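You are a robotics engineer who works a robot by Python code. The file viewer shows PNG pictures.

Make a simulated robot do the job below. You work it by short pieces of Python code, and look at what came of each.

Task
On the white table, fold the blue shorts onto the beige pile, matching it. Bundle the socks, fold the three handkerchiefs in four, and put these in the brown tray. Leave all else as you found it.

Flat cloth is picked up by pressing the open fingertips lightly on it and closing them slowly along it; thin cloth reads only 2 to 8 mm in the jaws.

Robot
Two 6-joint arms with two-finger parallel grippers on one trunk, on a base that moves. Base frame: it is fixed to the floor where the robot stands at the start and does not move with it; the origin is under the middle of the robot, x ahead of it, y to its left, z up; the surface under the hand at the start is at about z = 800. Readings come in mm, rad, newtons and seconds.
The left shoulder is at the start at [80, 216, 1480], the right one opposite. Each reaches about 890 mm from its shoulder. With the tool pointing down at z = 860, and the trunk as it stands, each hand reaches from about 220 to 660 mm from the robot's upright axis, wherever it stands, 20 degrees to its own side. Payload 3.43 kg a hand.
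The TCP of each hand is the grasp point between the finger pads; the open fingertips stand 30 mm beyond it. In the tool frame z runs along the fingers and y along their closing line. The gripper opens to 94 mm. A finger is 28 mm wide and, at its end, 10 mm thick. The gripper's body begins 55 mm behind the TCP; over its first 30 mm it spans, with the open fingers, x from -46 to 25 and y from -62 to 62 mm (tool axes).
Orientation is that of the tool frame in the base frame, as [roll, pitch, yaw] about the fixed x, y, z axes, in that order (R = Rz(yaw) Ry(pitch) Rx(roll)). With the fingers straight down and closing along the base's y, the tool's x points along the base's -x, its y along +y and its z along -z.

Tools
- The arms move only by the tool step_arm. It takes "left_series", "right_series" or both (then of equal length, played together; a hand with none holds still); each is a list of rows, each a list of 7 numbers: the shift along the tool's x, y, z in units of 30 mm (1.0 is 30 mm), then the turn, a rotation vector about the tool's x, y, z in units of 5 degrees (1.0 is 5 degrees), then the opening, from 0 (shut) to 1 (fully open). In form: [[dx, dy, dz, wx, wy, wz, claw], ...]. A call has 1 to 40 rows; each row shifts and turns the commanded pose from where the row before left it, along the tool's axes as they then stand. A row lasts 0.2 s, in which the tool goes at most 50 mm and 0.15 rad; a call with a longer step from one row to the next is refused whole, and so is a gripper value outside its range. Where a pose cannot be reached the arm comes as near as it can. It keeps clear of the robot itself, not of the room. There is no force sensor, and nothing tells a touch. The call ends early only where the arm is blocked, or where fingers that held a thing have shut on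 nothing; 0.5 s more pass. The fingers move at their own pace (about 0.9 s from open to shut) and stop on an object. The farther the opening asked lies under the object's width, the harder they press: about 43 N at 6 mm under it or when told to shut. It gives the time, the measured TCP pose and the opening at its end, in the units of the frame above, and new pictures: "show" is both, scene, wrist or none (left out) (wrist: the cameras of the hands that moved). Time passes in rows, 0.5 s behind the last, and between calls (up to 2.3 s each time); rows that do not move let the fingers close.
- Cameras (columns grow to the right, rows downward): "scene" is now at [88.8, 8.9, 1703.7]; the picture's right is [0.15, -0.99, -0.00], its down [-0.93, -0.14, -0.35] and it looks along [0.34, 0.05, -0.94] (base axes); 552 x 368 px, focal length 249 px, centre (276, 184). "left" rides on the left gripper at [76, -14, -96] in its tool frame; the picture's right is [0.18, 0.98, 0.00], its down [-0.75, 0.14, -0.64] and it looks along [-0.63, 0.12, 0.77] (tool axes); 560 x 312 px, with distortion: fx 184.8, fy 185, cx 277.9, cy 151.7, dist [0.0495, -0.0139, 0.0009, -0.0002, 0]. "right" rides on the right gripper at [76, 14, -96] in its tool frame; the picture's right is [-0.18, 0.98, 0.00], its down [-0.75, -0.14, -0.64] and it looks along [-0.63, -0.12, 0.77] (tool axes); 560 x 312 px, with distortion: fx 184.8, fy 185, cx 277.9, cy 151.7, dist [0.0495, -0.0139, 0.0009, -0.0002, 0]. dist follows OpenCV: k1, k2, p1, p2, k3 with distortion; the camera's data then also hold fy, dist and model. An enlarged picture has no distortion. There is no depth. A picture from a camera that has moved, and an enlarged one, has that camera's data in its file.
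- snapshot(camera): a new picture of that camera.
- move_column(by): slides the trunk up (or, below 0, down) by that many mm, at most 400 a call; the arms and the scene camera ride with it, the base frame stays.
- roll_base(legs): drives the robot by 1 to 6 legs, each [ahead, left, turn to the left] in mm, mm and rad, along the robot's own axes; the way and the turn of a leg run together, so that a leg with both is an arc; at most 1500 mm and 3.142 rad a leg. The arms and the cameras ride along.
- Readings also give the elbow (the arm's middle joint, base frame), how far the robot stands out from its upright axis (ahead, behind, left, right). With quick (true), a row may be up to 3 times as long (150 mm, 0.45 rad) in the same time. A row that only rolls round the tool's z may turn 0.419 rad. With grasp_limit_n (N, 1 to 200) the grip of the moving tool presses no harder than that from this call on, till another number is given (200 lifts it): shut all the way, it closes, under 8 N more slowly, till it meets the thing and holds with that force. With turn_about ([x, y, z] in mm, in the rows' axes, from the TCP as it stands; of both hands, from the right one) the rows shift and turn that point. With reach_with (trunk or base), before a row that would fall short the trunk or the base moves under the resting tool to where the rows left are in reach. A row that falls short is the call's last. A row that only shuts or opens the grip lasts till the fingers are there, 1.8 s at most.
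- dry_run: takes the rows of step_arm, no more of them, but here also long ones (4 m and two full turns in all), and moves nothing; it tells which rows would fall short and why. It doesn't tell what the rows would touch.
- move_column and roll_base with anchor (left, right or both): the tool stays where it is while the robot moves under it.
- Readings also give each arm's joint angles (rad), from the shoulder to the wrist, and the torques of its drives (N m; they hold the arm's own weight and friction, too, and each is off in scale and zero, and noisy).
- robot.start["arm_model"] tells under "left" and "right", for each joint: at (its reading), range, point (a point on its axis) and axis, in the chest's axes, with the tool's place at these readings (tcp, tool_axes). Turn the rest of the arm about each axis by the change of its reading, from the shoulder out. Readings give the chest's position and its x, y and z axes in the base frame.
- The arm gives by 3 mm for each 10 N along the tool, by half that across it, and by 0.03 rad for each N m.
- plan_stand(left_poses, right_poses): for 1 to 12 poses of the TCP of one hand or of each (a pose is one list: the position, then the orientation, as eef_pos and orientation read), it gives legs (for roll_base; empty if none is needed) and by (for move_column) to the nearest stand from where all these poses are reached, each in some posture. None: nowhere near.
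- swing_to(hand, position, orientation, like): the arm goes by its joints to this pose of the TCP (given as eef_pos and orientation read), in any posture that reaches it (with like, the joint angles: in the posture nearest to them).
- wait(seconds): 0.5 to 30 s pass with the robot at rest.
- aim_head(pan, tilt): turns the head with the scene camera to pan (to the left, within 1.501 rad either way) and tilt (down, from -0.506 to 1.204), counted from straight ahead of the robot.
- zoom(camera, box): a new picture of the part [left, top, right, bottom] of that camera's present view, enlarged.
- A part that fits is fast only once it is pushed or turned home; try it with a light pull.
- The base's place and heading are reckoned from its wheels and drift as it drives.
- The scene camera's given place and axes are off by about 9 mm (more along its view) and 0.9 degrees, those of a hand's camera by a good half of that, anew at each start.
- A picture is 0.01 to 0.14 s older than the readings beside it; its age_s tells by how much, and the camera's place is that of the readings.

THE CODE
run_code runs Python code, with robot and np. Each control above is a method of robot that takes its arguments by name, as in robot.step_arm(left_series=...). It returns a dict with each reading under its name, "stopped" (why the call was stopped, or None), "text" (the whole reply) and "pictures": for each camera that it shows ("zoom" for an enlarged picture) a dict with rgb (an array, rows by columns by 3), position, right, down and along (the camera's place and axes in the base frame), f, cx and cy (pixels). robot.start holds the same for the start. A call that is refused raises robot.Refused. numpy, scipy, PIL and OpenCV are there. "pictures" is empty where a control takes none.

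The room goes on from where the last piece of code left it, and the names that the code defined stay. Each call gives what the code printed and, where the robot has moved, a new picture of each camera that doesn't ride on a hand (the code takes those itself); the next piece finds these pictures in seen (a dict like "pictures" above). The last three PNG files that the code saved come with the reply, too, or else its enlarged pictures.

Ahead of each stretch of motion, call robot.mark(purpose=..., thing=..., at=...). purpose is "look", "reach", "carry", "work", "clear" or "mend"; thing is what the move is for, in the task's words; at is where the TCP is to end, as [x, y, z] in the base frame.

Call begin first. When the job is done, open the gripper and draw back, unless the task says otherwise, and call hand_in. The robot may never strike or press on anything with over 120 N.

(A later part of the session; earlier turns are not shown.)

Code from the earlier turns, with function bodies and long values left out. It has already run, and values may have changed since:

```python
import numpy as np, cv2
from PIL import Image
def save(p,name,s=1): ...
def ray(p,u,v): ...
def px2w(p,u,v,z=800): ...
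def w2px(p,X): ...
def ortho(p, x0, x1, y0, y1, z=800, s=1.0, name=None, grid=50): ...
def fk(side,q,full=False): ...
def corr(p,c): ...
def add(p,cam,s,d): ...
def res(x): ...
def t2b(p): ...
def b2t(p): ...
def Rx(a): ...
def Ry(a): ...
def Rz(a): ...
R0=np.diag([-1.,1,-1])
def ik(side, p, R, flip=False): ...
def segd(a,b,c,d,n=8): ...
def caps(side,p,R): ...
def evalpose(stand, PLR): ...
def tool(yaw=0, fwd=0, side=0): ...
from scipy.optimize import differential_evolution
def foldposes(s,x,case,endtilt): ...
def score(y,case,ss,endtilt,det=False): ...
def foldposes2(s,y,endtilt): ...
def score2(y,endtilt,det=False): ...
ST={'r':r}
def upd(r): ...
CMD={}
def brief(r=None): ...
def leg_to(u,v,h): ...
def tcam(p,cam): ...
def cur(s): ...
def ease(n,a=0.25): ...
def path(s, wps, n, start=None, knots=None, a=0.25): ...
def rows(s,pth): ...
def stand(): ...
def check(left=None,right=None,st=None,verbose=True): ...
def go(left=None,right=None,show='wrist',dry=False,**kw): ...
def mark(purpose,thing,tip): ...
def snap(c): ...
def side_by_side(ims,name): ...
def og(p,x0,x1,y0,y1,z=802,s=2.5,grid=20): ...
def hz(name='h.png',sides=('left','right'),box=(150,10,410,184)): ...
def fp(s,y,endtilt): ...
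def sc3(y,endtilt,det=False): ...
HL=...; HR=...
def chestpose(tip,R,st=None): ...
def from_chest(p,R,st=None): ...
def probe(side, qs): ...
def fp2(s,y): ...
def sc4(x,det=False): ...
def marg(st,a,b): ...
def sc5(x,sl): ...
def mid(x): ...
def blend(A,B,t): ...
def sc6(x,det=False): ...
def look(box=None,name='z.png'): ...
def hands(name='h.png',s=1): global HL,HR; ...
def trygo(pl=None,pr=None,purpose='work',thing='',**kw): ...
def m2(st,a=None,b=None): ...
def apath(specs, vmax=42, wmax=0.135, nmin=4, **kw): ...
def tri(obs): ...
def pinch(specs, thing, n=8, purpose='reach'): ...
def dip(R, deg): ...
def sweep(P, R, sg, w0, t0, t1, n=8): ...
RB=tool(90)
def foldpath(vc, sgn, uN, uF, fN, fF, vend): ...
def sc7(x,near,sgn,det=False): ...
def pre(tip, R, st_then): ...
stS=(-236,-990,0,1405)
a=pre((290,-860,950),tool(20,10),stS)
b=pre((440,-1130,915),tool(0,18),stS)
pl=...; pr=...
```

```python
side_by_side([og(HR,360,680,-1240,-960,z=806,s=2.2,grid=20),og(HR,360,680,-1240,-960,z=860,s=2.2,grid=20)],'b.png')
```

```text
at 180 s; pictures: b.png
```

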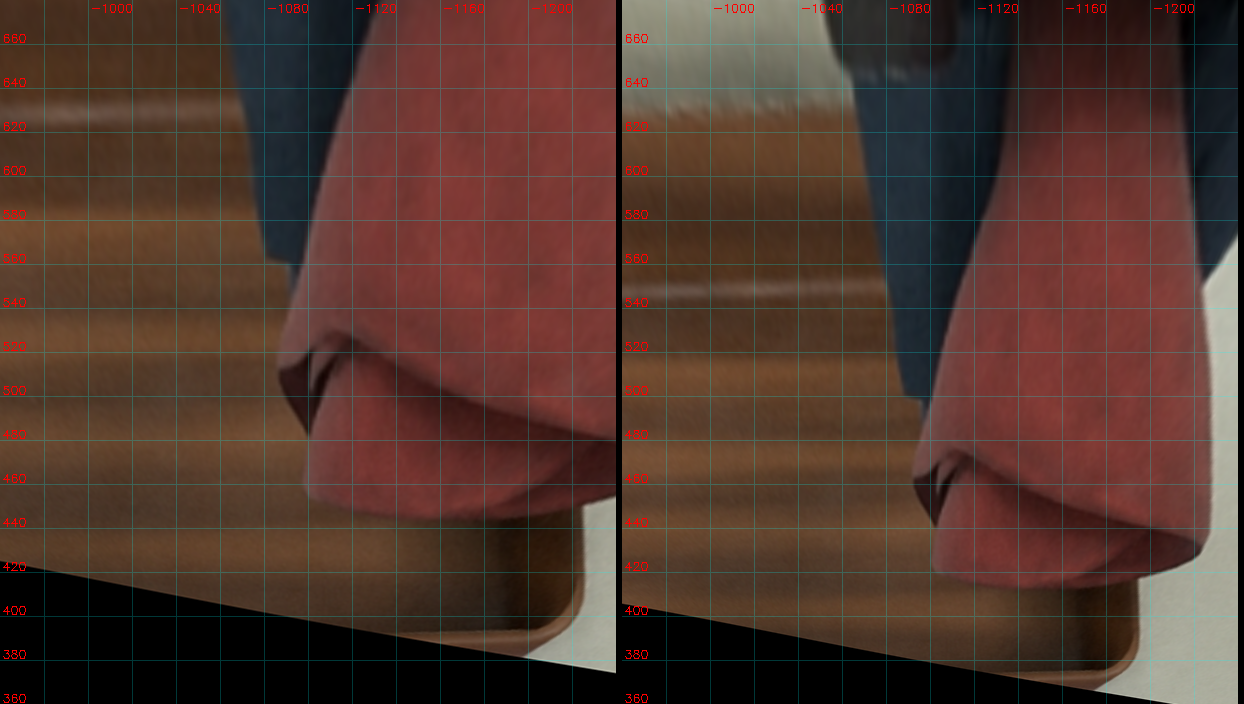

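```python
RS=tool(0,14)
pr=path('right',[((446,-1117,850),tool(0,15),0),((448,-1116,813),RS,0)],8,knots=[0,.62,1],a=0.35)
if trygo(None,pr,'carry','socks'):
    pr=[((448,-1116,813),RS,g) for g in [34,46,60,74,86]]+path('right',[((432,-1116,880),RS,88),((380,-1140,925),tool(0,14),80)],8,start=((448,-1116,813),RS,86),knots=[0,.5,1],a=0.25)
    trygo(None,pr,'clear','socks',grasp_limit_n=200); hands(); hz('b.png',sides=('right',),box=(100,0,460,200))
```

```text
clear 154 | L reach 213 joint 0.11 elbow 201 | R reach 17 joint 0.55 elbow 249 [7 0 0 0 7 0 0]
t 181.9 stopped None base [124.6, -1018.6, 0.149] chest [125.9, -1020.0, 1405.1]
left tip [ 281.  -855.4  949.8] zax [ 0.17 -0.   -0.98] w 50.2 q [-0.206, 0.229, 0.0, 1.845, -0.033, -1.901, 0.543] tq [0.31, 11.76, 1.19, 5.85, -0.08, 0.24, -0.01] 
right tip [  448.  -1116.    813.6] zax [ 0.24  0.   -0.97] w 22.6 q [-0.148, 0.682, 0.0, 0.667, -0.042, -1.107, 0.175] tq [0.02, 17.49, -0.48, 5.57, -0.06, 0.19, -0.11] ('cmd err', array([ 0. , -0.1,  0.6]))
clear 148 | L reach 212 joint 0.11 elbow 201 | R reach 16 joint 0.35 elbow 227 [11  0  0  0  0 12 12]
t 185.6 stopped None base [124.6, -1018.6, 0.149] chest [126.9, -1020.0, 1405.0]
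left tip [ 281.3 -855.3  949.4] zax [ 0.17 -0.   -0.98] w 50.2 q [-0.206, 0.229, 0.0, 1.847, -0.033, -1.902, 0.543] tq [0.55, 11.75, 1.37, 6.14, -0.12, 0.21, 0.04] 
right tip [  380.2 -1140.6   924.4] zax [ 0.24  0.01 -0.97] w 80.6 q [-0.12, 0.401, 0.0, 1.496, -0.026, -1.656, 0.126] tq [-0.03, 15.25, -0.34, 6.86, -0.1, 0.22, -0.2] ('cmd err', array([ 0.2, -0.8, -0.6]))
at 186 s; pictures: scene, h.png, b.png
```

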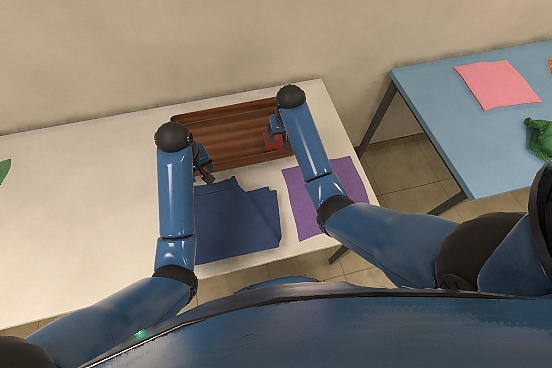

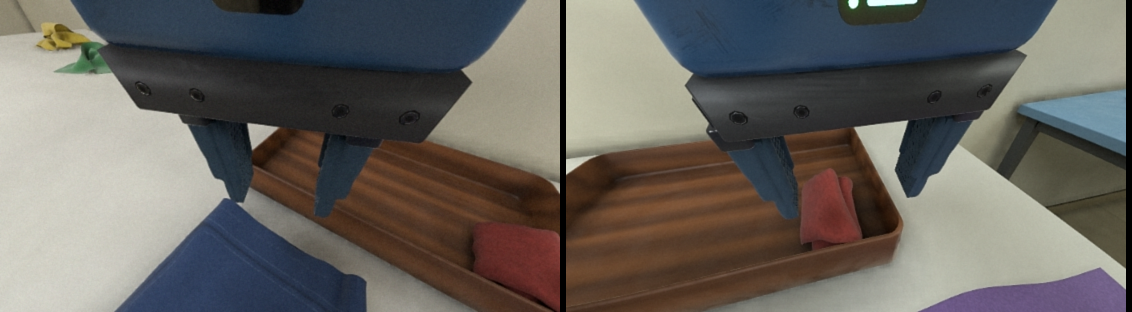

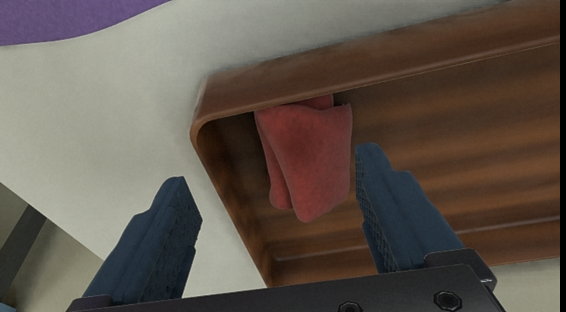

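```python
mark('reach','purple handkerchief',(300,-1261,850))
upd(robot.roll_base(legs=[leg_to(-243,-992,-0.58)])); CMD.clear(); brief(); print(stand())
hands(); Sz=look([130,80,400,290])
side_by_side([og(Sz,-20,380,-1460,-1060,z=801,s=1.7,grid=20),og(HL,-20,380,-1460,-1060,z=801,s=1.7,grid=20)],'b.png')
```

```text
t 187.8 stopped None base [131.2, -1017.9, -0.449] chest [130.1, -1021.3, 1405.0]
left tip [  270.6 -1175.6   949. ] zax [ 0.14 -0.1  -0.99] w 50.2 q [-0.206, 0.229, 0.0, 1.845, -0.033, -1.902, 0.543] tq [0.52, 11.36, 1.36, 6.48, 0.01, 0.2, -0.01] 
right tip [  191.7 -1466.8   924.3] zax [ 0.2  -0.13 -0.97] w 80.6 q [-0.12, 0.401, 0.0, 1.496, -0.026, -1.658, 0.126] tq [-0.38, 15.88, -0.19, 6.63, -0.11, 0.21, -0.16] 
(np.float64(-239.87022736405058), np.float64(-994.1657678799439), np.float64(-0.5838279324441757), np.float64(1405.0))
at 188 s; pictures: scene, h.png, z.png, b.png
```

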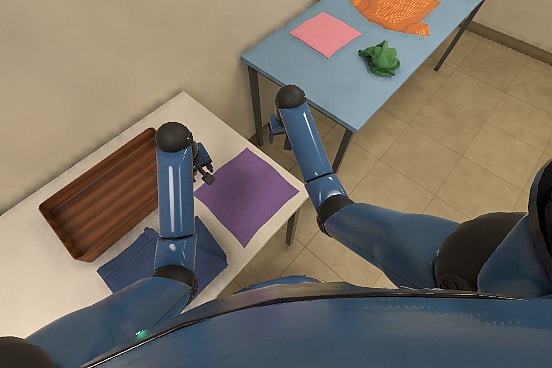

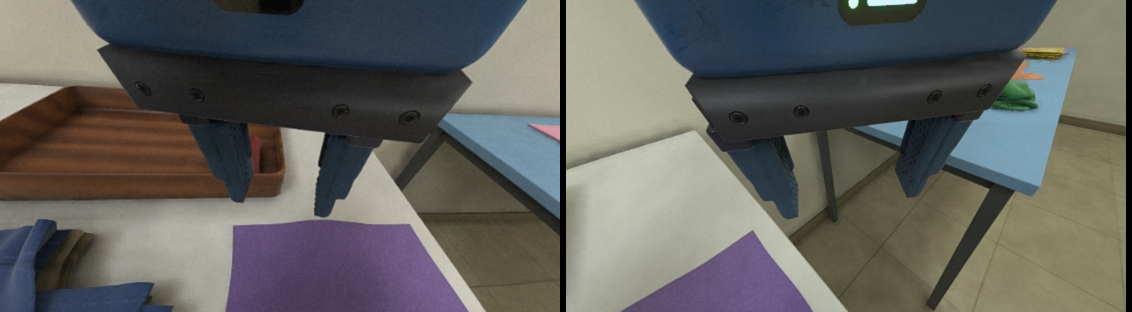

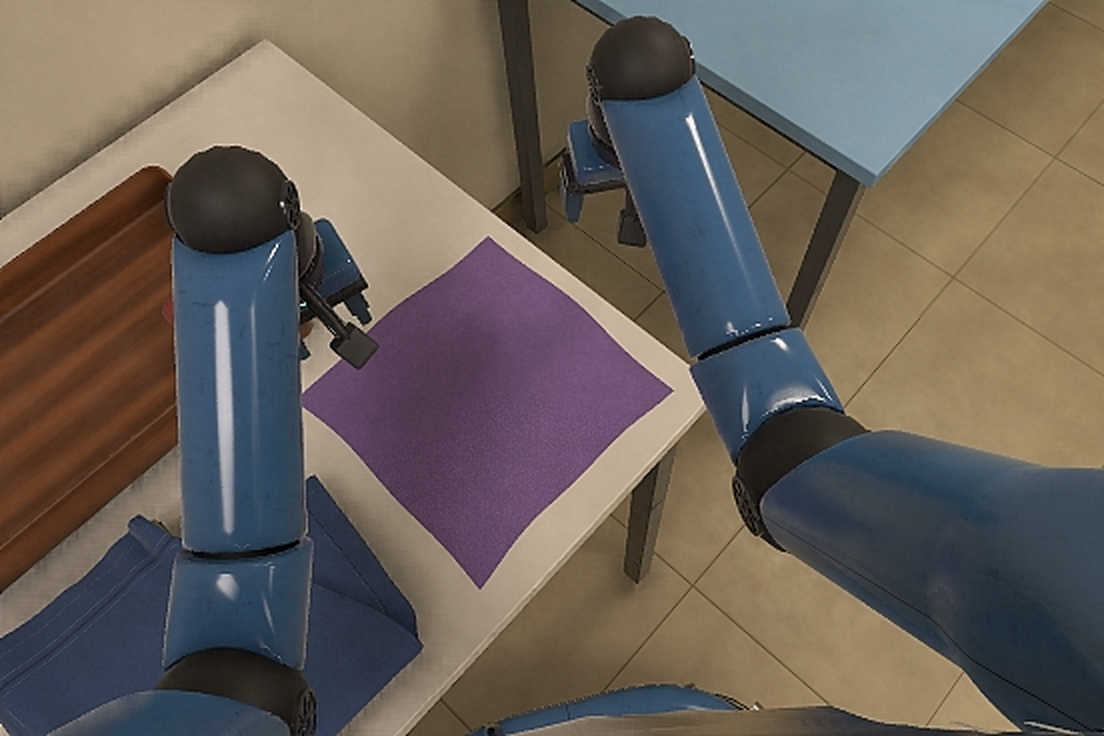

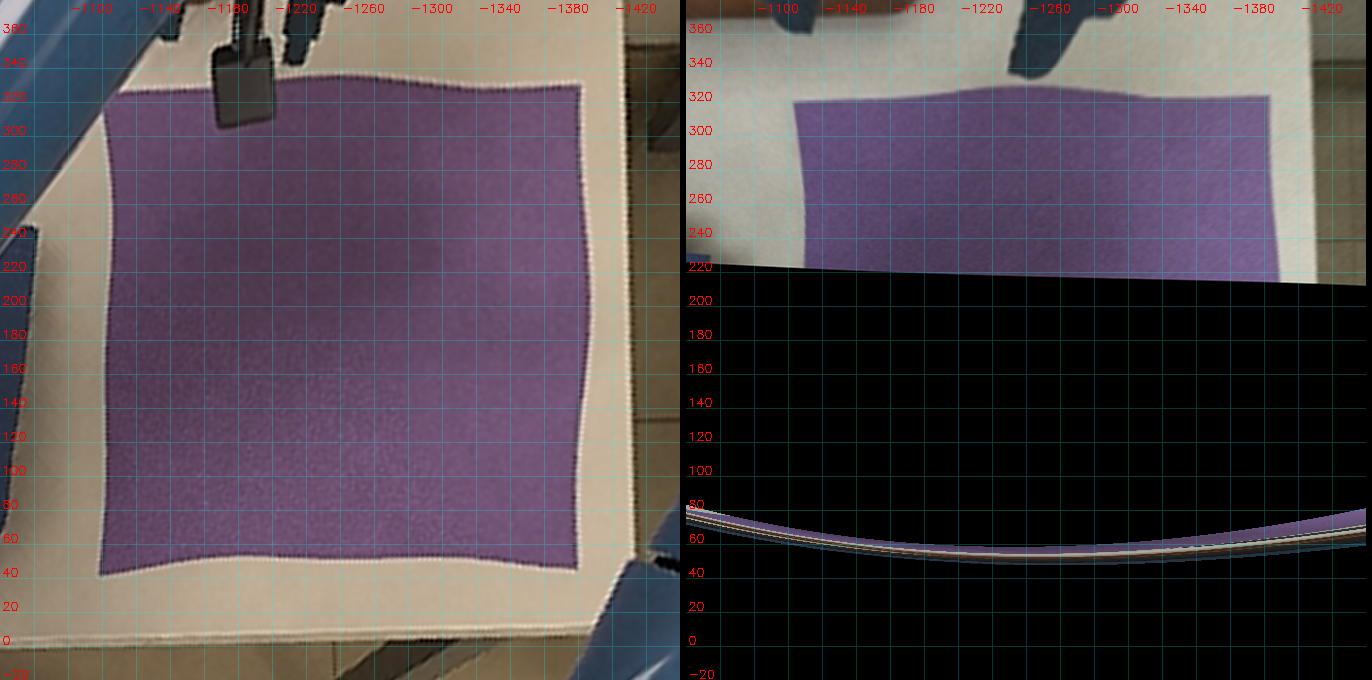

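```python
RF=tool(0,0); RN=tool(0,8)
pl,pr=apath({'left':[((298,-1256,850),tool(0,2),56),((300,-1264,798.5),RF,56)],'right':[((90,-1300,860),tool(-5,14),60),((76,-1264,800.5),RN,56)]},knots=[0,.68,1],vmax=30,a=0.3)
if trygo(pl,pr,'reach','purple handkerchief'):
    pinch({'left':((300,-1264,798.5),(300,-1264,798.5),RF,56),'right':((76,-1264,800.5),(76,-1264,800.5),RN,56)},'purple handkerchief',n=8); hz(box=(100,0,460,200)); Sz=look([170,120,350,260])
```

```text
clear 66 | L reach 29 joint 0.11 elbow 201 | R reach 139 joint 0.30 elbow 181 [ 5 14  0  0  0  3 11]
t 191.6 stopped None base [131.0, -1018.0, -0.448] chest [127.7, -1021.1, 1405.0]
left tip [  299.7 -1265.    801.9] zax [ 0.01 -0.   -1.  ] w 55.1 q [-0.271, 0.588, 0.0, 0.82, -0.002, -1.403, 0.853] tq [-0.44, 13.28, 0.96, 3.58, 0.0, -0.24, 0.1] ('cmd err', array([-0.5, -0.9,  3.4]))
right tip [   76.  -1263.7   803.6] zax [ 0.14 -0.   -0.99] w 56.4 q [-0.449, -0.047, 0.0, 1.717, 0.019, -1.529, -0.134] tq [-0.63, 5.9, -0.3, 4.8, 0.01, 0.07, -0.15] ('cmd err', array([-0.1,  0.4,  3.1]))
clear 94 | L reach 28 joint 0.62 elbow 267 | R reach 179 joint 0.48 elbow 182 [0 0 0 0 0 0 0]
t 196.7 stopped None base [131.1, -1017.9, -0.448] chest [127.8, -1020.7, 1405.0]
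left tip [  299.5 -1264.2   801.8] zax [ 0.01 -0.   -1.  ] w 1.9 q [-0.271, 0.586, 0.0, 0.824, -0.003, -1.405, 0.853] tq [-0.01, 14.3, 0.98, 4.28, 0.07, -0.03, 0.04] ('cmd err', array([-0.7, -0.1,  3.3]))
right tip [   75.8 -1262.9   803.6] zax [ 0.14 -0.   -0.99] w 2.0 q [-0.45, -0.051, 0.0, 1.719, 0.019, -1.527, -0.136] tq [0.04, 5.0, -0.44, 4.37, -0.12, -0.11, -0.19] ('cmd err', array([-0.4,  1.1,  3.1]))
at 197 s; pictures: scene, h.png, z.png
```

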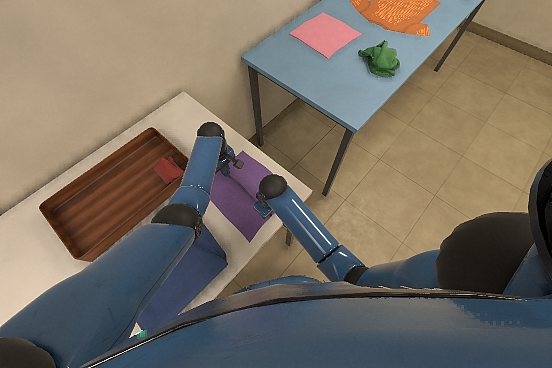

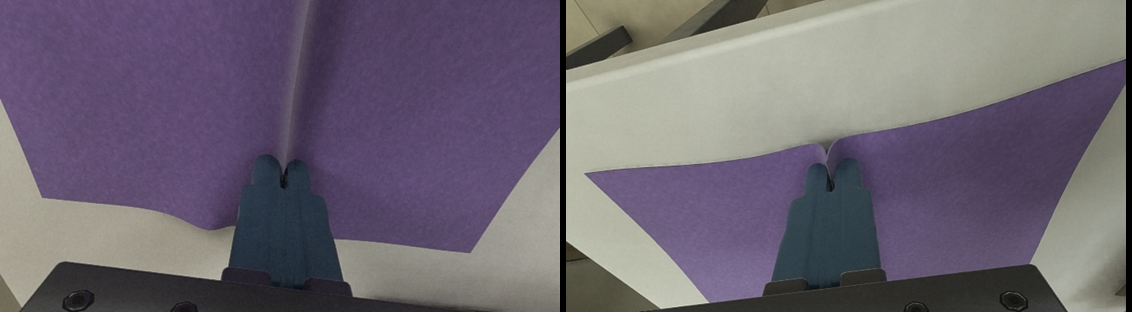

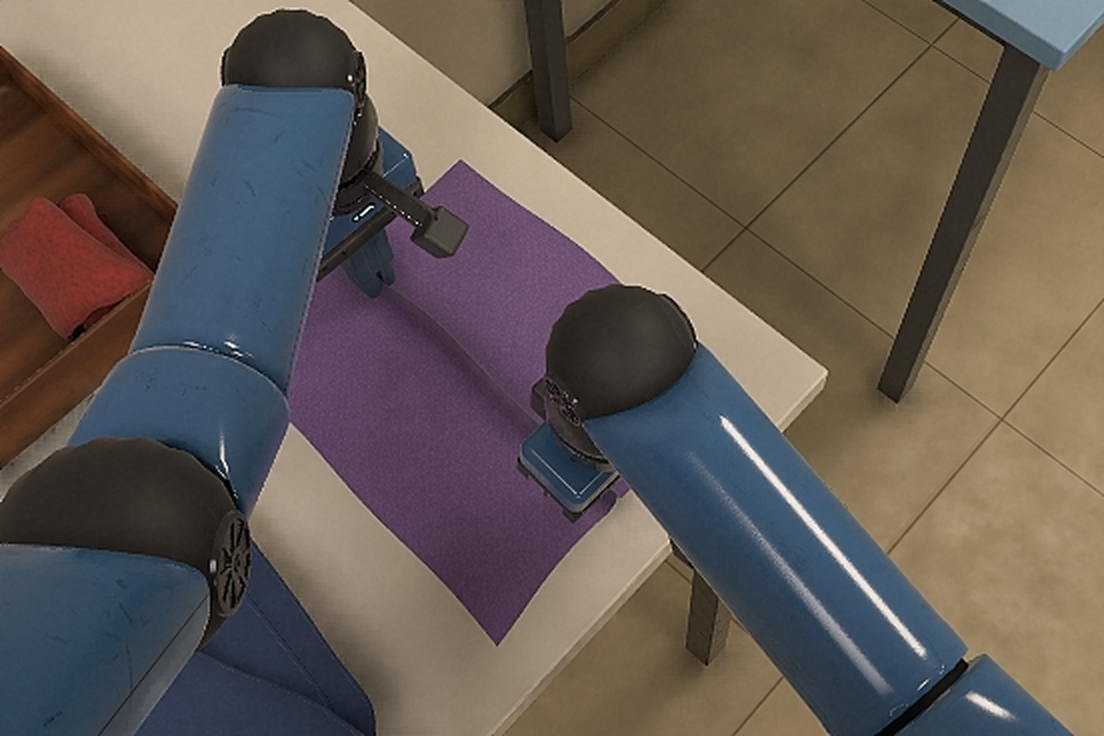

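```python
W=[(-1268,880,-2,10),(-1310,945,-6,14),(-1380,948,-10,14)]
pl,pr=apath({'left':[((300,v,z),tool(0,0,sd),0) for v,z,sd,f in W],'right':[((76,v,z),tool(0,f,sd),0) for v,z,sd,f in W]},vmax=26,a=0.25)
if trygo(pl,pr,'work','purple handkerchief'): hands(); Sz=look([170,100,380,260])
```

```text
clear 95 | L reach 31 joint 0.25 elbow 253 | R reach 184 joint 0.16 elbow 181 [0 0 7 4 0 7 2]
t 199.8 stopped None base [131.1, -1017.9, -0.448] chest [129.4, -1021.8, 1405.0]
left tip [  299.5 -1379.8   948.5] zax [ 0.   -0.17 -0.99] w 1.9 q [-0.353, 0.768, 0.0, 0.953, 0.099, -1.581, 0.942] tq [0.87, 19.74, 1.22, 6.82, 0.1, 0.22, -0.01] ('cmd err', array([-0.6,  0.1,  0.6]))
right tip [   75.5 -1380.    948.5] zax [ 0.24 -0.17 -0.96] w 2.0 q [-0.209, 0.014, 0.0, 2.093, -0.068, -1.812, -0.424] tq [-0.59, 8.47, -0.29, 6.73, -0.24, 0.31, -0.21] ('cmd err', array([-0.6,  0. ,  0.5]))
at 201 s; pictures: scene, h.png, z.png
```

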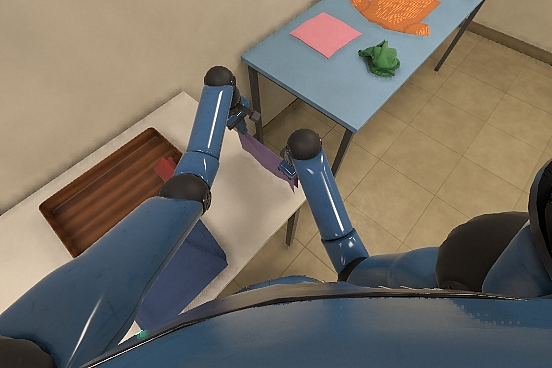

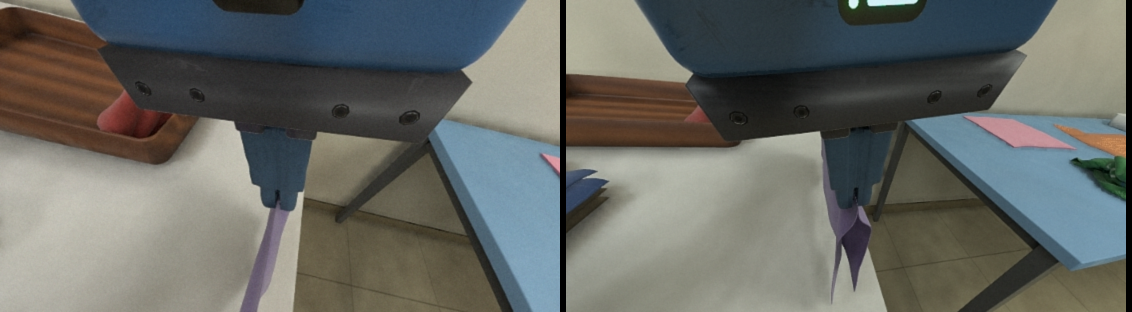

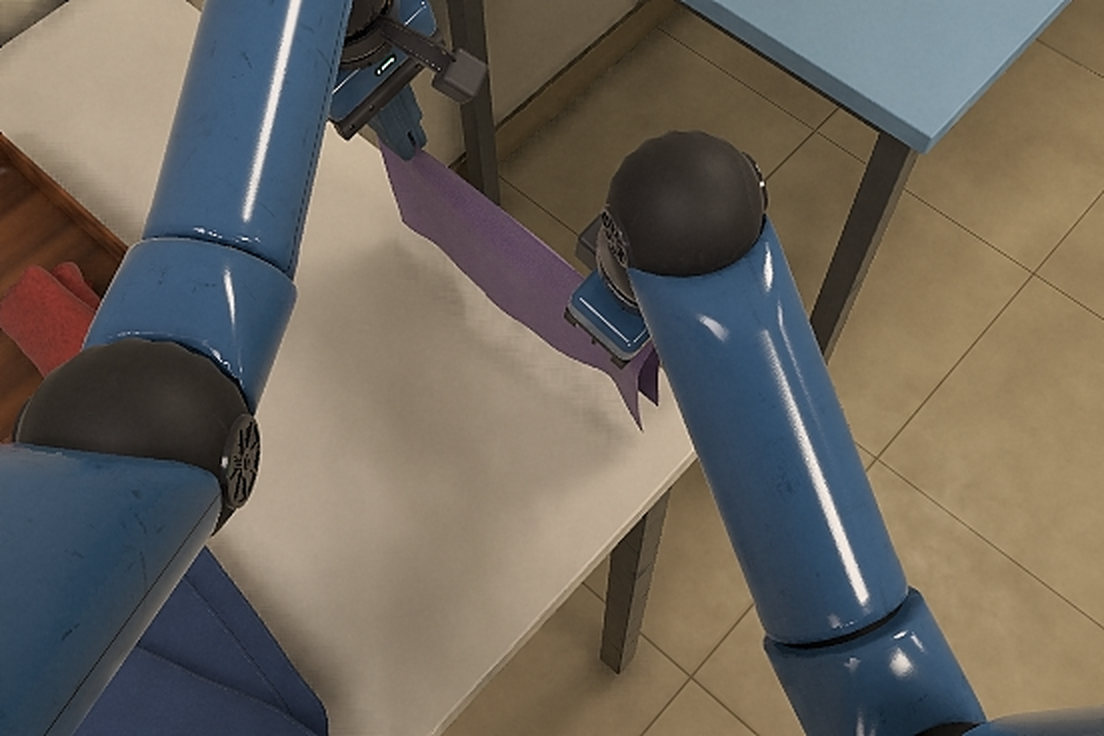

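```python
W=[(-1362,914,-15,12),(-1310,882,-24,10),(-1258,838,-33,6),(-1226,812,-38,5)]
pl,pr=apath({'left':[((300,v,z),tool(0,0,sd),0) for v,z,sd,f in W],'right':[((76,v,z),tool(0,f,sd),0) for v,z,sd,f in W]},vmax=20,a=0.2)
if trygo(pl,pr,'work','purple handkerchief'): hz(box=(100,0,460,200)); Sz=look([170,120,350,260])
```

```text
clear 42 | L reach 46 joint 0.44 elbow 196 | R reach 130 joint 0.01 elbow 181 [13  0  0 13 13 13  5]
t 203.9 stopped None base [131.1, -1017.9, -0.448] chest [129.0, -1021.6, 1405.0]
left tip [  299.8 -1226.2   812.4] zax [ 0.   -0.62 -0.79] w 1.9 q [0.023, 0.19, 0.0, 1.312, 0.6, -1.178, 0.421] tq [0.48, 11.54, 1.24, 6.46, 0.63, 0.23, -0.05] ('cmd err', array([-0.3, -0.1,  0.4]))
right tip [   75.9 -1226.1   812.3] zax [ 0.09 -0.61 -0.79] w 2.0 q [-0.956, 0.056, 0.0, 1.48, -0.653, -1.681, 0.318] tq [-0.6, 8.83, -0.22, 6.25, -0.81, -0.12, -0.16] ('cmd err', array([-0.3, -0.1,  0.3]))
at 204 s; pictures: scene, h.png, z.png
```

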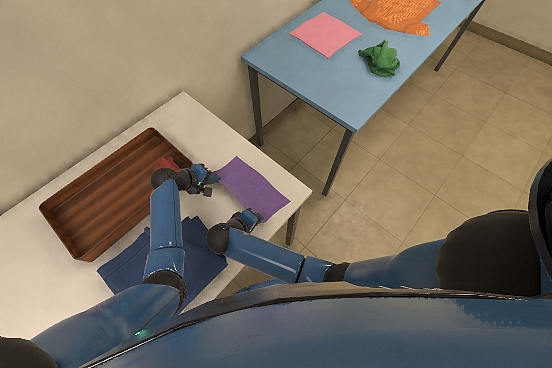

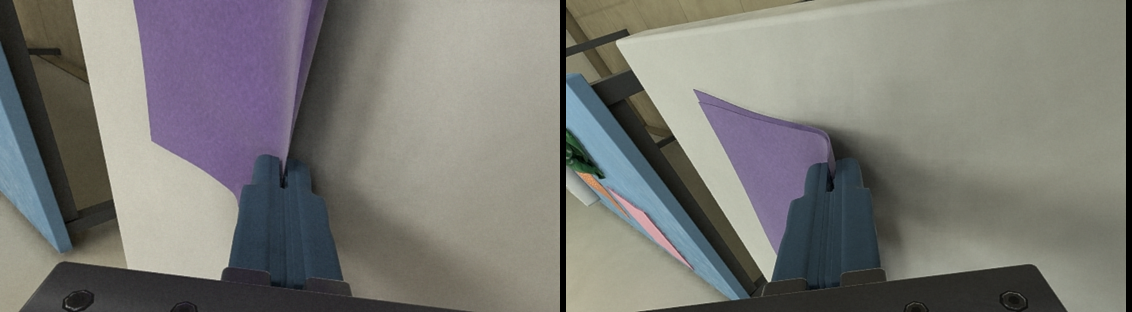

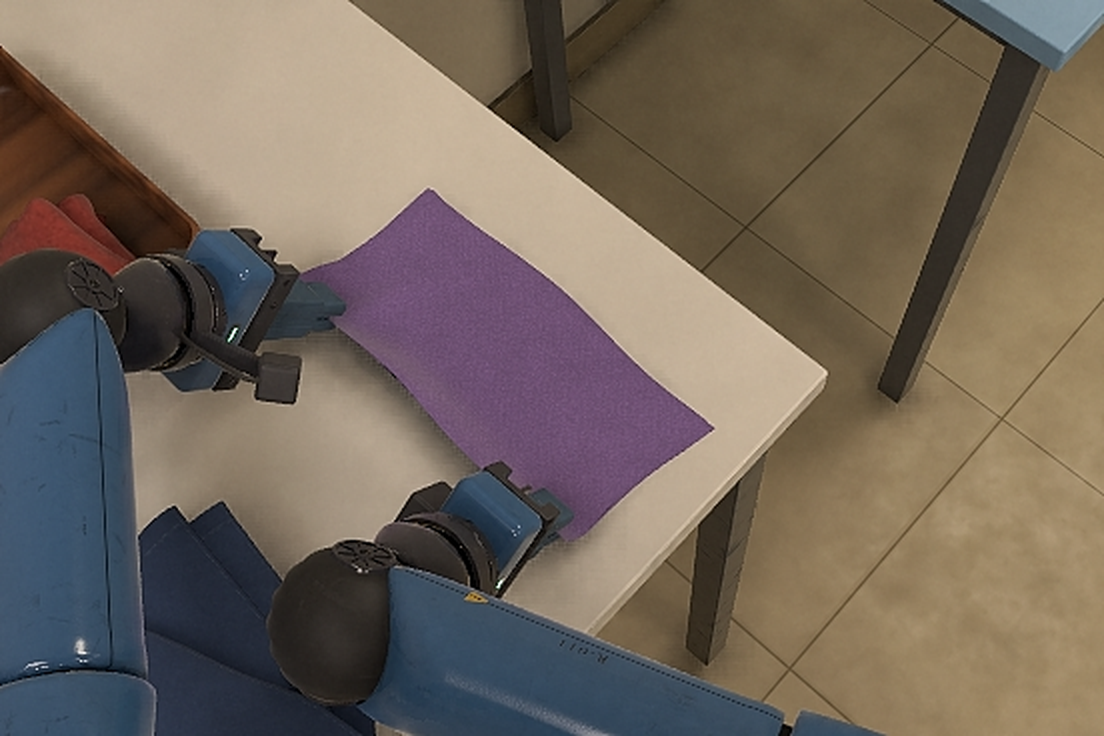

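```python
def H2(side,fwd=0,out=12,yaw=0):
    # closing along u, camera outside, wrist leaning outward by 'out', then leaning back by fwd
    sg=1 if side=='left' else -1
    return Rz(np.radians(yaw))@Ry(-np.radians(fwd))@Rx(np.radians(-sg*out))@Rz(np.radians(-sg*90))@R0
def pair(u,v,z,fwd=0,half=41,out=13,yaw=0):
    d=Rz(np.radians(yaw))@np.array([0,half,0.]); c=np.array([u,v,z],float)
    return (c+d,H2('left',fwd,out,yaw)),(c-d,H2('right',fwd,out,yaw))
for st in [stand(),(-240,-994,-0.3,1405),(-240,-1060,-0.1,1405)]:
    print(np.round(st,2)); print('  pinch',m2(st,*pair(188,-1278,804))); print('  lift',m2(st,*pair(188,-1278,950,20)))
    for u,z,f in [(590,950,42),(530,885,33),(465,816,24)]: print('  tray',m2(st,*pair(u,-985,z,f)))
W=[(-1222,819,-37,5,20),(-1198,848,-28,6,30),(-1205,885,-15,8,50)]
pl,pr=apath({'left':[((300,v,z),tool(0,0,sd),g) for v,z,sd,f,g in W],'right':[((76,v,z),tool(0,f,sd),g) for v,z,sd,f,g in W]},knots=[0,.35,.7,1],nmin=9,a=0.15)
if trygo(pl,pr,'clear','purple handkerchief'):
    hands(); Sz=look([170,120,350,260]); side_by_side([og(Sz,-20,380,-1420,-1140,z=802,s=2,grid=20),og(HR,-20,380,-1420,-1140,z=802,s=2,grid=20)],'b.png')
```

```text
[-2.4100e+02 -9.9432e+02 -5.8000e-01  1.4050e+03]
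  pinch cl 26 l reach 132 joint 0.56 elb 192 q[-0.35  0.14  1.49  0.14 -1.45 -0.65] | r reach 56 joint 0.45 elb 235 q[-0.27  0.45  1.04  0.22 -1.56 -1.89]
  lift cl 26 l reach 247 joint 0.31 elb 187 q[-0.52  0.09  1.98 -0.2  -1.7  -0.57] | r reach 190 joint 0.26 elb 204 q[-0.22  0.26  1.75  0.34 -1.75 -1.87]
  tray cl 26 l reach 114 joint 0.95 elb 226 q[ 0.52  0.4   1.39  0.21 -1.06 -1.62] | r reach -112 joint 0.18 elb 415 q[-0.77  1.1   0.22  0.18 -0.57 -1.58]
  tray cl 26 l reach 117 joint 0.88 elb 210 q[ 0.51  0.3   1.41  0.21 -1.13 -1.6 ] | r reach -100 joint 0.18 elb 393 q[-0.78  1.04  0.22  0.19 -0.66 -1.56]
  tray cl 26 l reach 111 joint 0.85 elb 198 q[ 0.51  0.21  1.38  0.21 -1.16 -1.59] | r reach -95 joint 0.18 elb 367 q[-0.79  0.96  0.22  0.21 -0.73 -1.54]
[-2.400e+02 -9.940e+02 -3.000e-01  1.405e+03]
  pinch cl 26 l reach 84 joint 0.36 elb 215 q[-0.61  0.34  1.22  0.14 -1.38 -0.67] | r reach 107 joint 0.34 elb 202 q[ 0.04  0.24  1.35  0.21 -1.67 -1.9 ]
  lift cl 26 l reach 194 joint 0.21 elb 203 q[-0.76  0.25  1.76 -0.18 -1.64 -0.6 ] | r reach 244 joint 0.19 elb 188 q[ 0.11  0.09  1.97  0.36 -1.82 -1.89]
  tray cl 26 l reach 71 joint 1.06 elb 257 q[ 0.15  0.56  1.14  0.16 -0.95 -1.55] | r reach -53 joint 0.18 elb 404 q[-0.51  1.07  0.22  0.16 -0.54 -1.55]
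  tray cl 26 l reach 76 joint 0.97 elb 236 q[ 0.14  0.46  1.17  0.16 -1.03 -1.52] | r reach -44 joint 0.18 elb 381 q[-0.52  1.    0.22  0.17 -0.62 -1.52]
  tray cl 26 l reach 73 joint 0.93 elb 220 q[ 0.13  0.36  1.15  0.18 -1.07 -1.5 ] | r reach -40 joint 0.18 elb 354 q[-0.54  0.92  0.22  0.2  -0.69 -1.51]
[-2.400e+02 -1.060e+03 -1.000e-01  1.405e+03]
  pinch cl 26 l reach 88 joint 0.28 elb 212 q[-0.69  0.32  1.25  0.16 -1.4  -0.79] | r reach 151 joint 0.31 elb 186 q[ 0.14  0.07  1.58  0.22 -1.7  -1.79]
  lift cl 26 l reach 205 joint 0.14 elb 199 q[-0.83  0.21  1.81 -0.13 -1.63 -0.72] | r reach 296 joint 0.20 elb 181 q[ 0.2  -0.07  2.16  0.33 -1.8  -1.79]
  tray cl 26 l reach 40 joint 0.87 elb 289 q[ 0.03  0.69  0.91  0.24 -0.87 -1.68] | r reach -27 joint 0.18 elb 399 q[-0.42  1.06  0.22  0.02 -0.51 -1.35]
  tray cl 26 l reach 47 joint 0.93 elb 262 q[ 0.03  0.58  0.97  0.23 -0.97 -1.64] | r reach -19 joint 0.18 elb 375 q[-0.43  0.98  0.22  0.07 -0.59 -1.35]
  tray cl 26 l reach 46 joint 0.92 elb 242 q[ 0.03  0.49  0.96  0.23 -1.02 -1.62] | r reach -18 joint 0.18 elb 348 q[-0.45  0.9   0.22  0.12 -0.65 -1.35]
clear 39 | L reach 99 joint 0.35 elbow 195 | R reach 130 joint 0.01 elbow 182 [4 0 8 4 0 2 8]
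t 206.2 stopped None base [131.1, -1017.9, -0.448] chest [129.1, -1021.4, 1405.0]
left tip [  299.7 -1204.4   885.4] zax [ 0.   -0.26 -0.96] w 49.6 q [-0.094, 0.286, 0.0, 1.539, 0.204, -1.653, 0.717] tq [0.59, 12.97, 0.89, 6.17, 0.38, 0.29, -0.05] ('cmd err', array([-0.4,  0.7,  0.3]))
right tip [   75.5 -1204.7   885.5] zax [ 0.14 -0.25 -0.96] w 50.0 q [-0.798, -0.017, 0.0, 1.92, -0.29, -1.805, 0.115] tq [-0.6, 8.53, -0.44, 6.64, -0.38, 0.02, -0.18] ('cmd err', array([-0.6,  0.3,  0.5]))
at 206 s; pictures: scene, h.png, z.png, b.png
```

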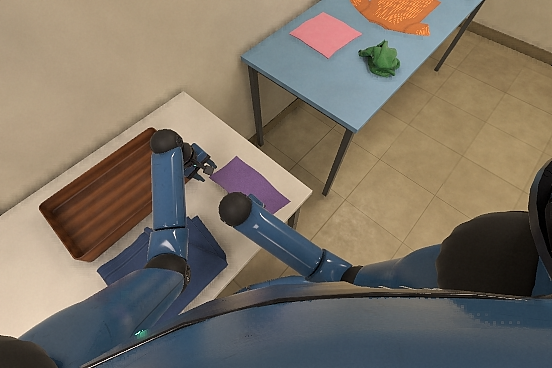

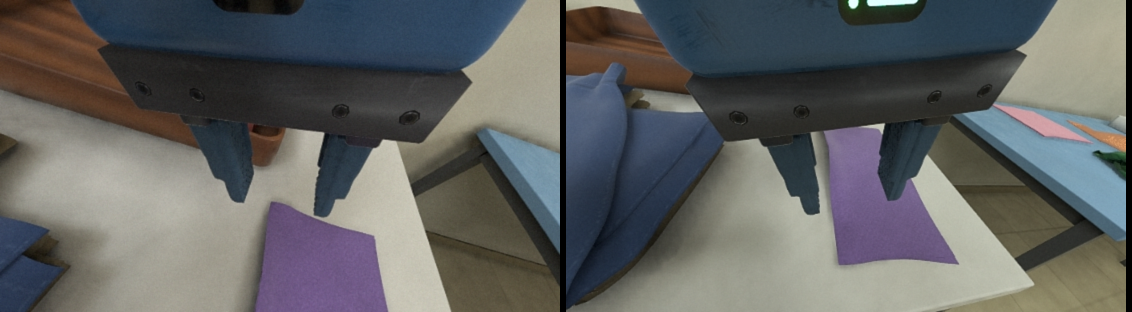

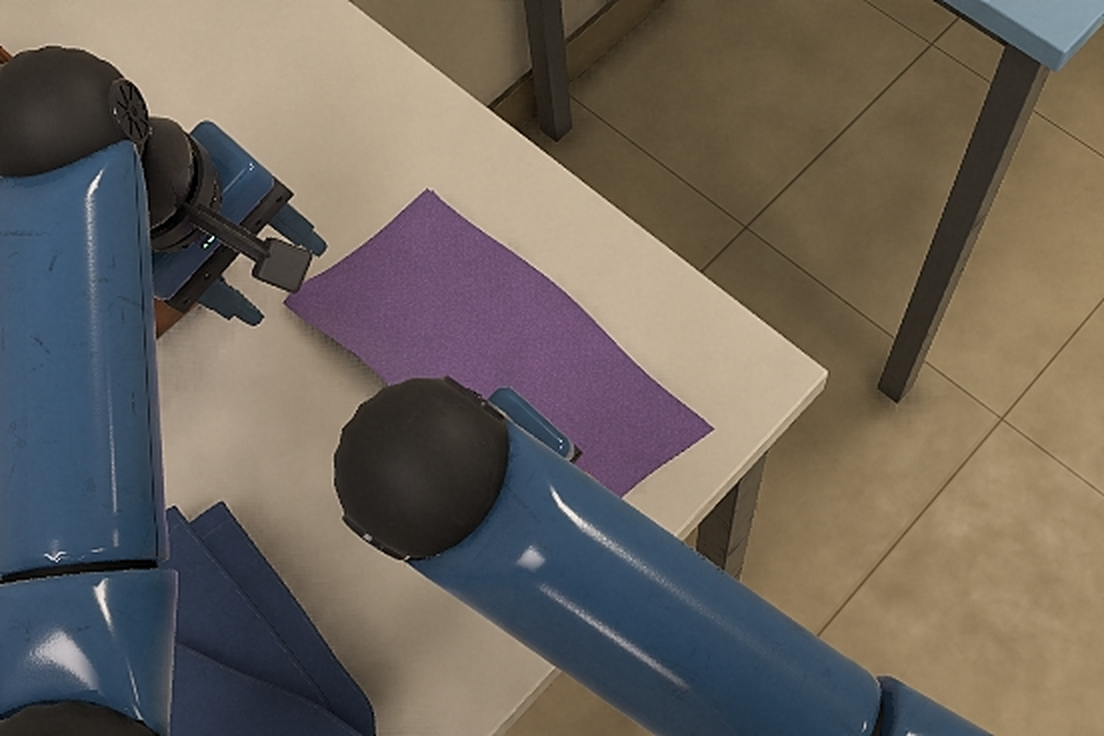

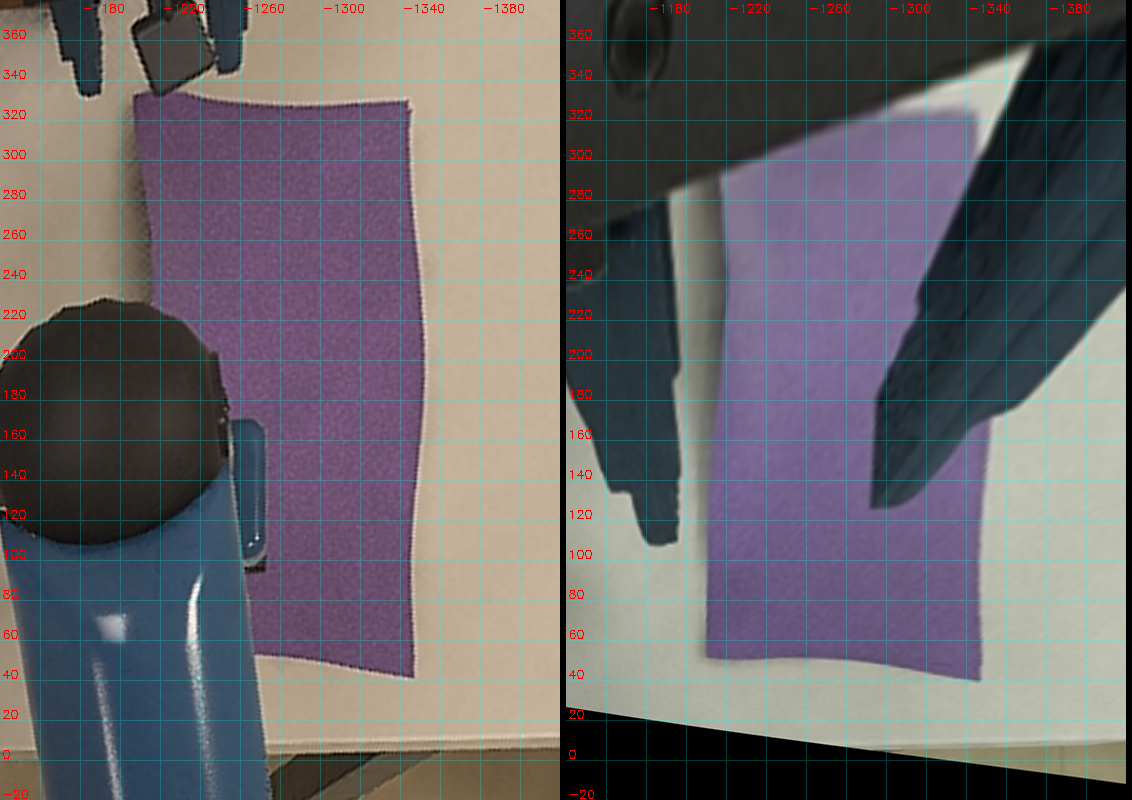

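```python
A,B=pair(186.5,-1283,802.5,yaw=-3.5)
up=lambda X,d:(X[0]+np.array(d,float),X[1])
pl,pr=apath({'left':[((275,-1200,880),tool(-35,0,-14),54),(*up(A,[4,14,40]),56),(*A,56)],'right':[((110,-1320,885),tool(38,5,3),54),(*up(B,[-4,-14,40]),56),(*B,56)]},knots=[0,.35,.85,1],a=0.15,wmax=0.14)
if trygo(pl,pr,'reach','purple handkerchief'):
    pinch({'left':(A[0],A[0],A[1],56),'right':(B[0],B[0],B[1],56)},'purple handkerchief',n=8); hz(box=(100,0,460,200)); Sz=look([170,120,350,260])
```

```text
clear 26 | L reach 126 joint 0.34 elbow 191 | R reach 60 joint 0.18 elbow 182 [16 16  6 12 16  6  1]
t 210.0 stopped None base [131.0, -1017.9, -0.448] chest [127.7, -1020.9, 1405.2]
left tip [  188.6 -1242.1   805.2] zax [-0.01 -0.23 -0.97] w 55.8 q [-0.346, 0.161, 0.0, 1.464, 0.148, -1.45, -0.703] tq [-0.25, 8.39, 1.29, 4.73, 0.11, 0.13, 0.05] ('cmd err', array([-0.5,  0. ,  2.7]))
right tip [  184.4 -1323.8   805.4] zax [ 0.02  0.22 -0.97] w 55.9 q [-0.26, 0.433, 0.0, 1.073, 0.218, -1.562, -1.843] tq [-0.9, 13.13, -0.27, 4.9, 0.22, 0.06, -0.13] ('cmd err', array([0.3, 0.2, 2.9]))
clear 26 | L reach 125 joint 0.56 elbow 194 | R reach 59 joint 0.45 elbow 233 [0 0 0 0 0 0 0]
t 223.9 stopped None base [131.1, -1017.9, -0.448] chest [127.9, -1021.0, 1405.0]
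left tip [  188.2 -1242.9   805.3] zax [-0.01 -0.23 -0.97] w 3.1 q [-0.347, 0.161, 0.0, 1.466, 0.148, -1.449, -0.705] tq [0.02, 8.28, 1.08, 4.78, 0.03, -0.26, 0.04] ('cmd err', array([-0.9, -0.7,  2.8]))
right tip [  185.1 -1324.1   806.9] zax [ 0.02  0.23 -0.97] w 8.2 q [-0.258, 0.433, 0.0, 1.077, 0.222, -1.566, -1.84] tq [0.1, 11.56, -0.34, 3.83, -0.18, 0.16, -0.12] ('cmd err', array([ 1. , -0.2,  4.4]))
at 224 s; pictures: scene, h.png, z.png
```

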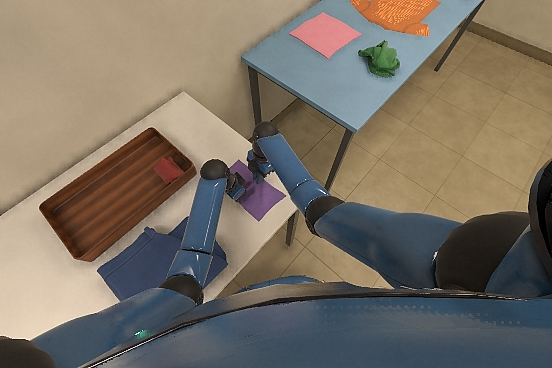

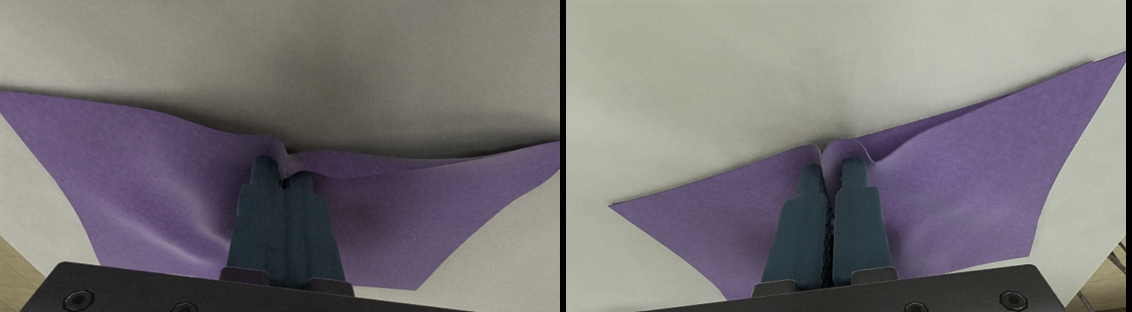

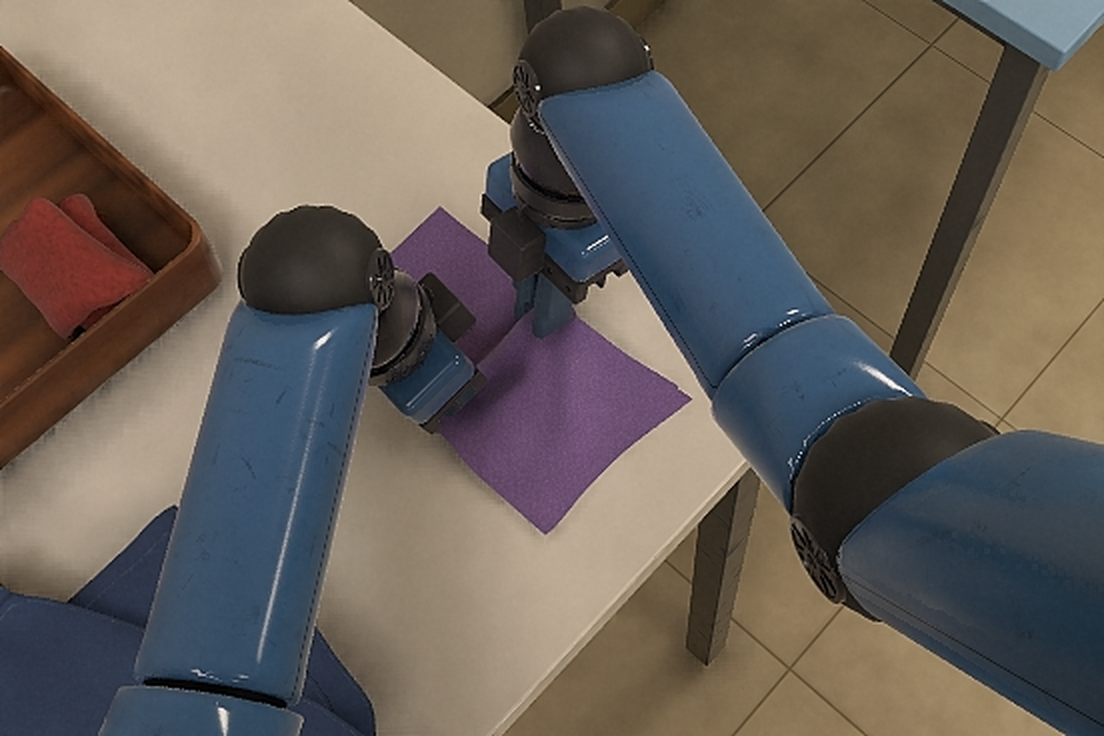

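```python
r=robot.zoom(camera='right',box=[215,60,335,140]); a=r['pictures']['zoom']['rgb']
r=robot.zoom(camera='left',box=[215,60,335,140]); b=r['pictures']['zoom']['rgb']
side_by_side([b,a],'h.png'); hands('a.png')
```

```text
at 224 s; pictures: h.png, a.png
```

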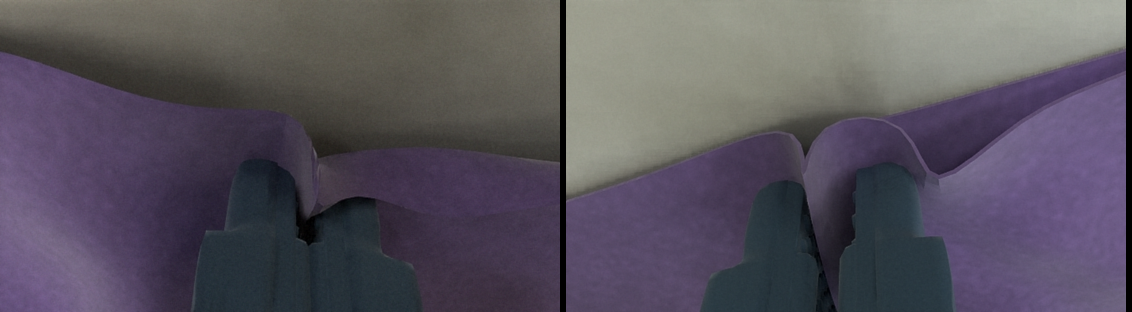

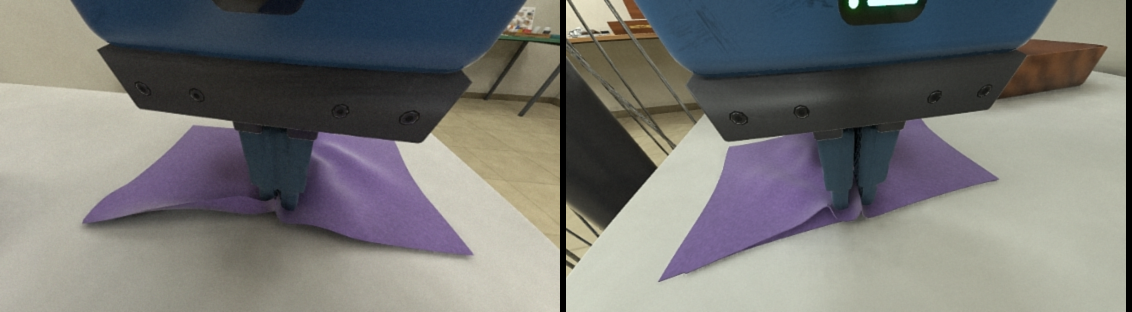

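```python
zs=[804.5,806,807.5,809,812,820,835,855,872,880]
pl=[(pair(186.5,-1283,z,max(0,z-812)*0.12,yaw=-3.5)[0]+(0,)) for z in zs]; pr=[(pair(186.5,-1283,z,max(0,z-812)*0.12,yaw=-3.5)[1]+(0,)) for z in zs]
if trygo(pl,pr,'work','purple handkerchief'): hz(box=(100,0,460,200)); Sz=look([170,120,350,260])
```

```text
clear 26 | L reach 127 joint 0.41 elbow 190 | R reach 60 joint 0.30 elbow 214 [8 0 9 9 0 9 9]
t 226.4 stopped None base [131.1, -1017.9, -0.448] chest [129.1, -1021.7, 1405.0]
left tip [  188.3 -1242.5   880.4] zax [ 0.13 -0.24 -0.96] w 3.1 q [-0.41, 0.112, 0.0, 1.756, 0.024, -1.597, -0.648] tq [0.82, 9.33, 1.12, 6.01, -0.31, 0.03, 0.0] ('cmd err', array([-0.8, -0.2,  0.4]))
right tip [  183.1 -1323.7   879.7] zax [ 0.15  0.22 -0.96] w 3.2 q [-0.243, 0.319, 0.0, 1.473, 0.26, -1.714, -1.817] tq [1.01, 15.13, -0.34, 6.75, -0.09, 0.27, -0.23] ('cmd err', array([-1. ,  0.2, -0.3]))
at 226 s; pictures: scene, h.png, z.png
```

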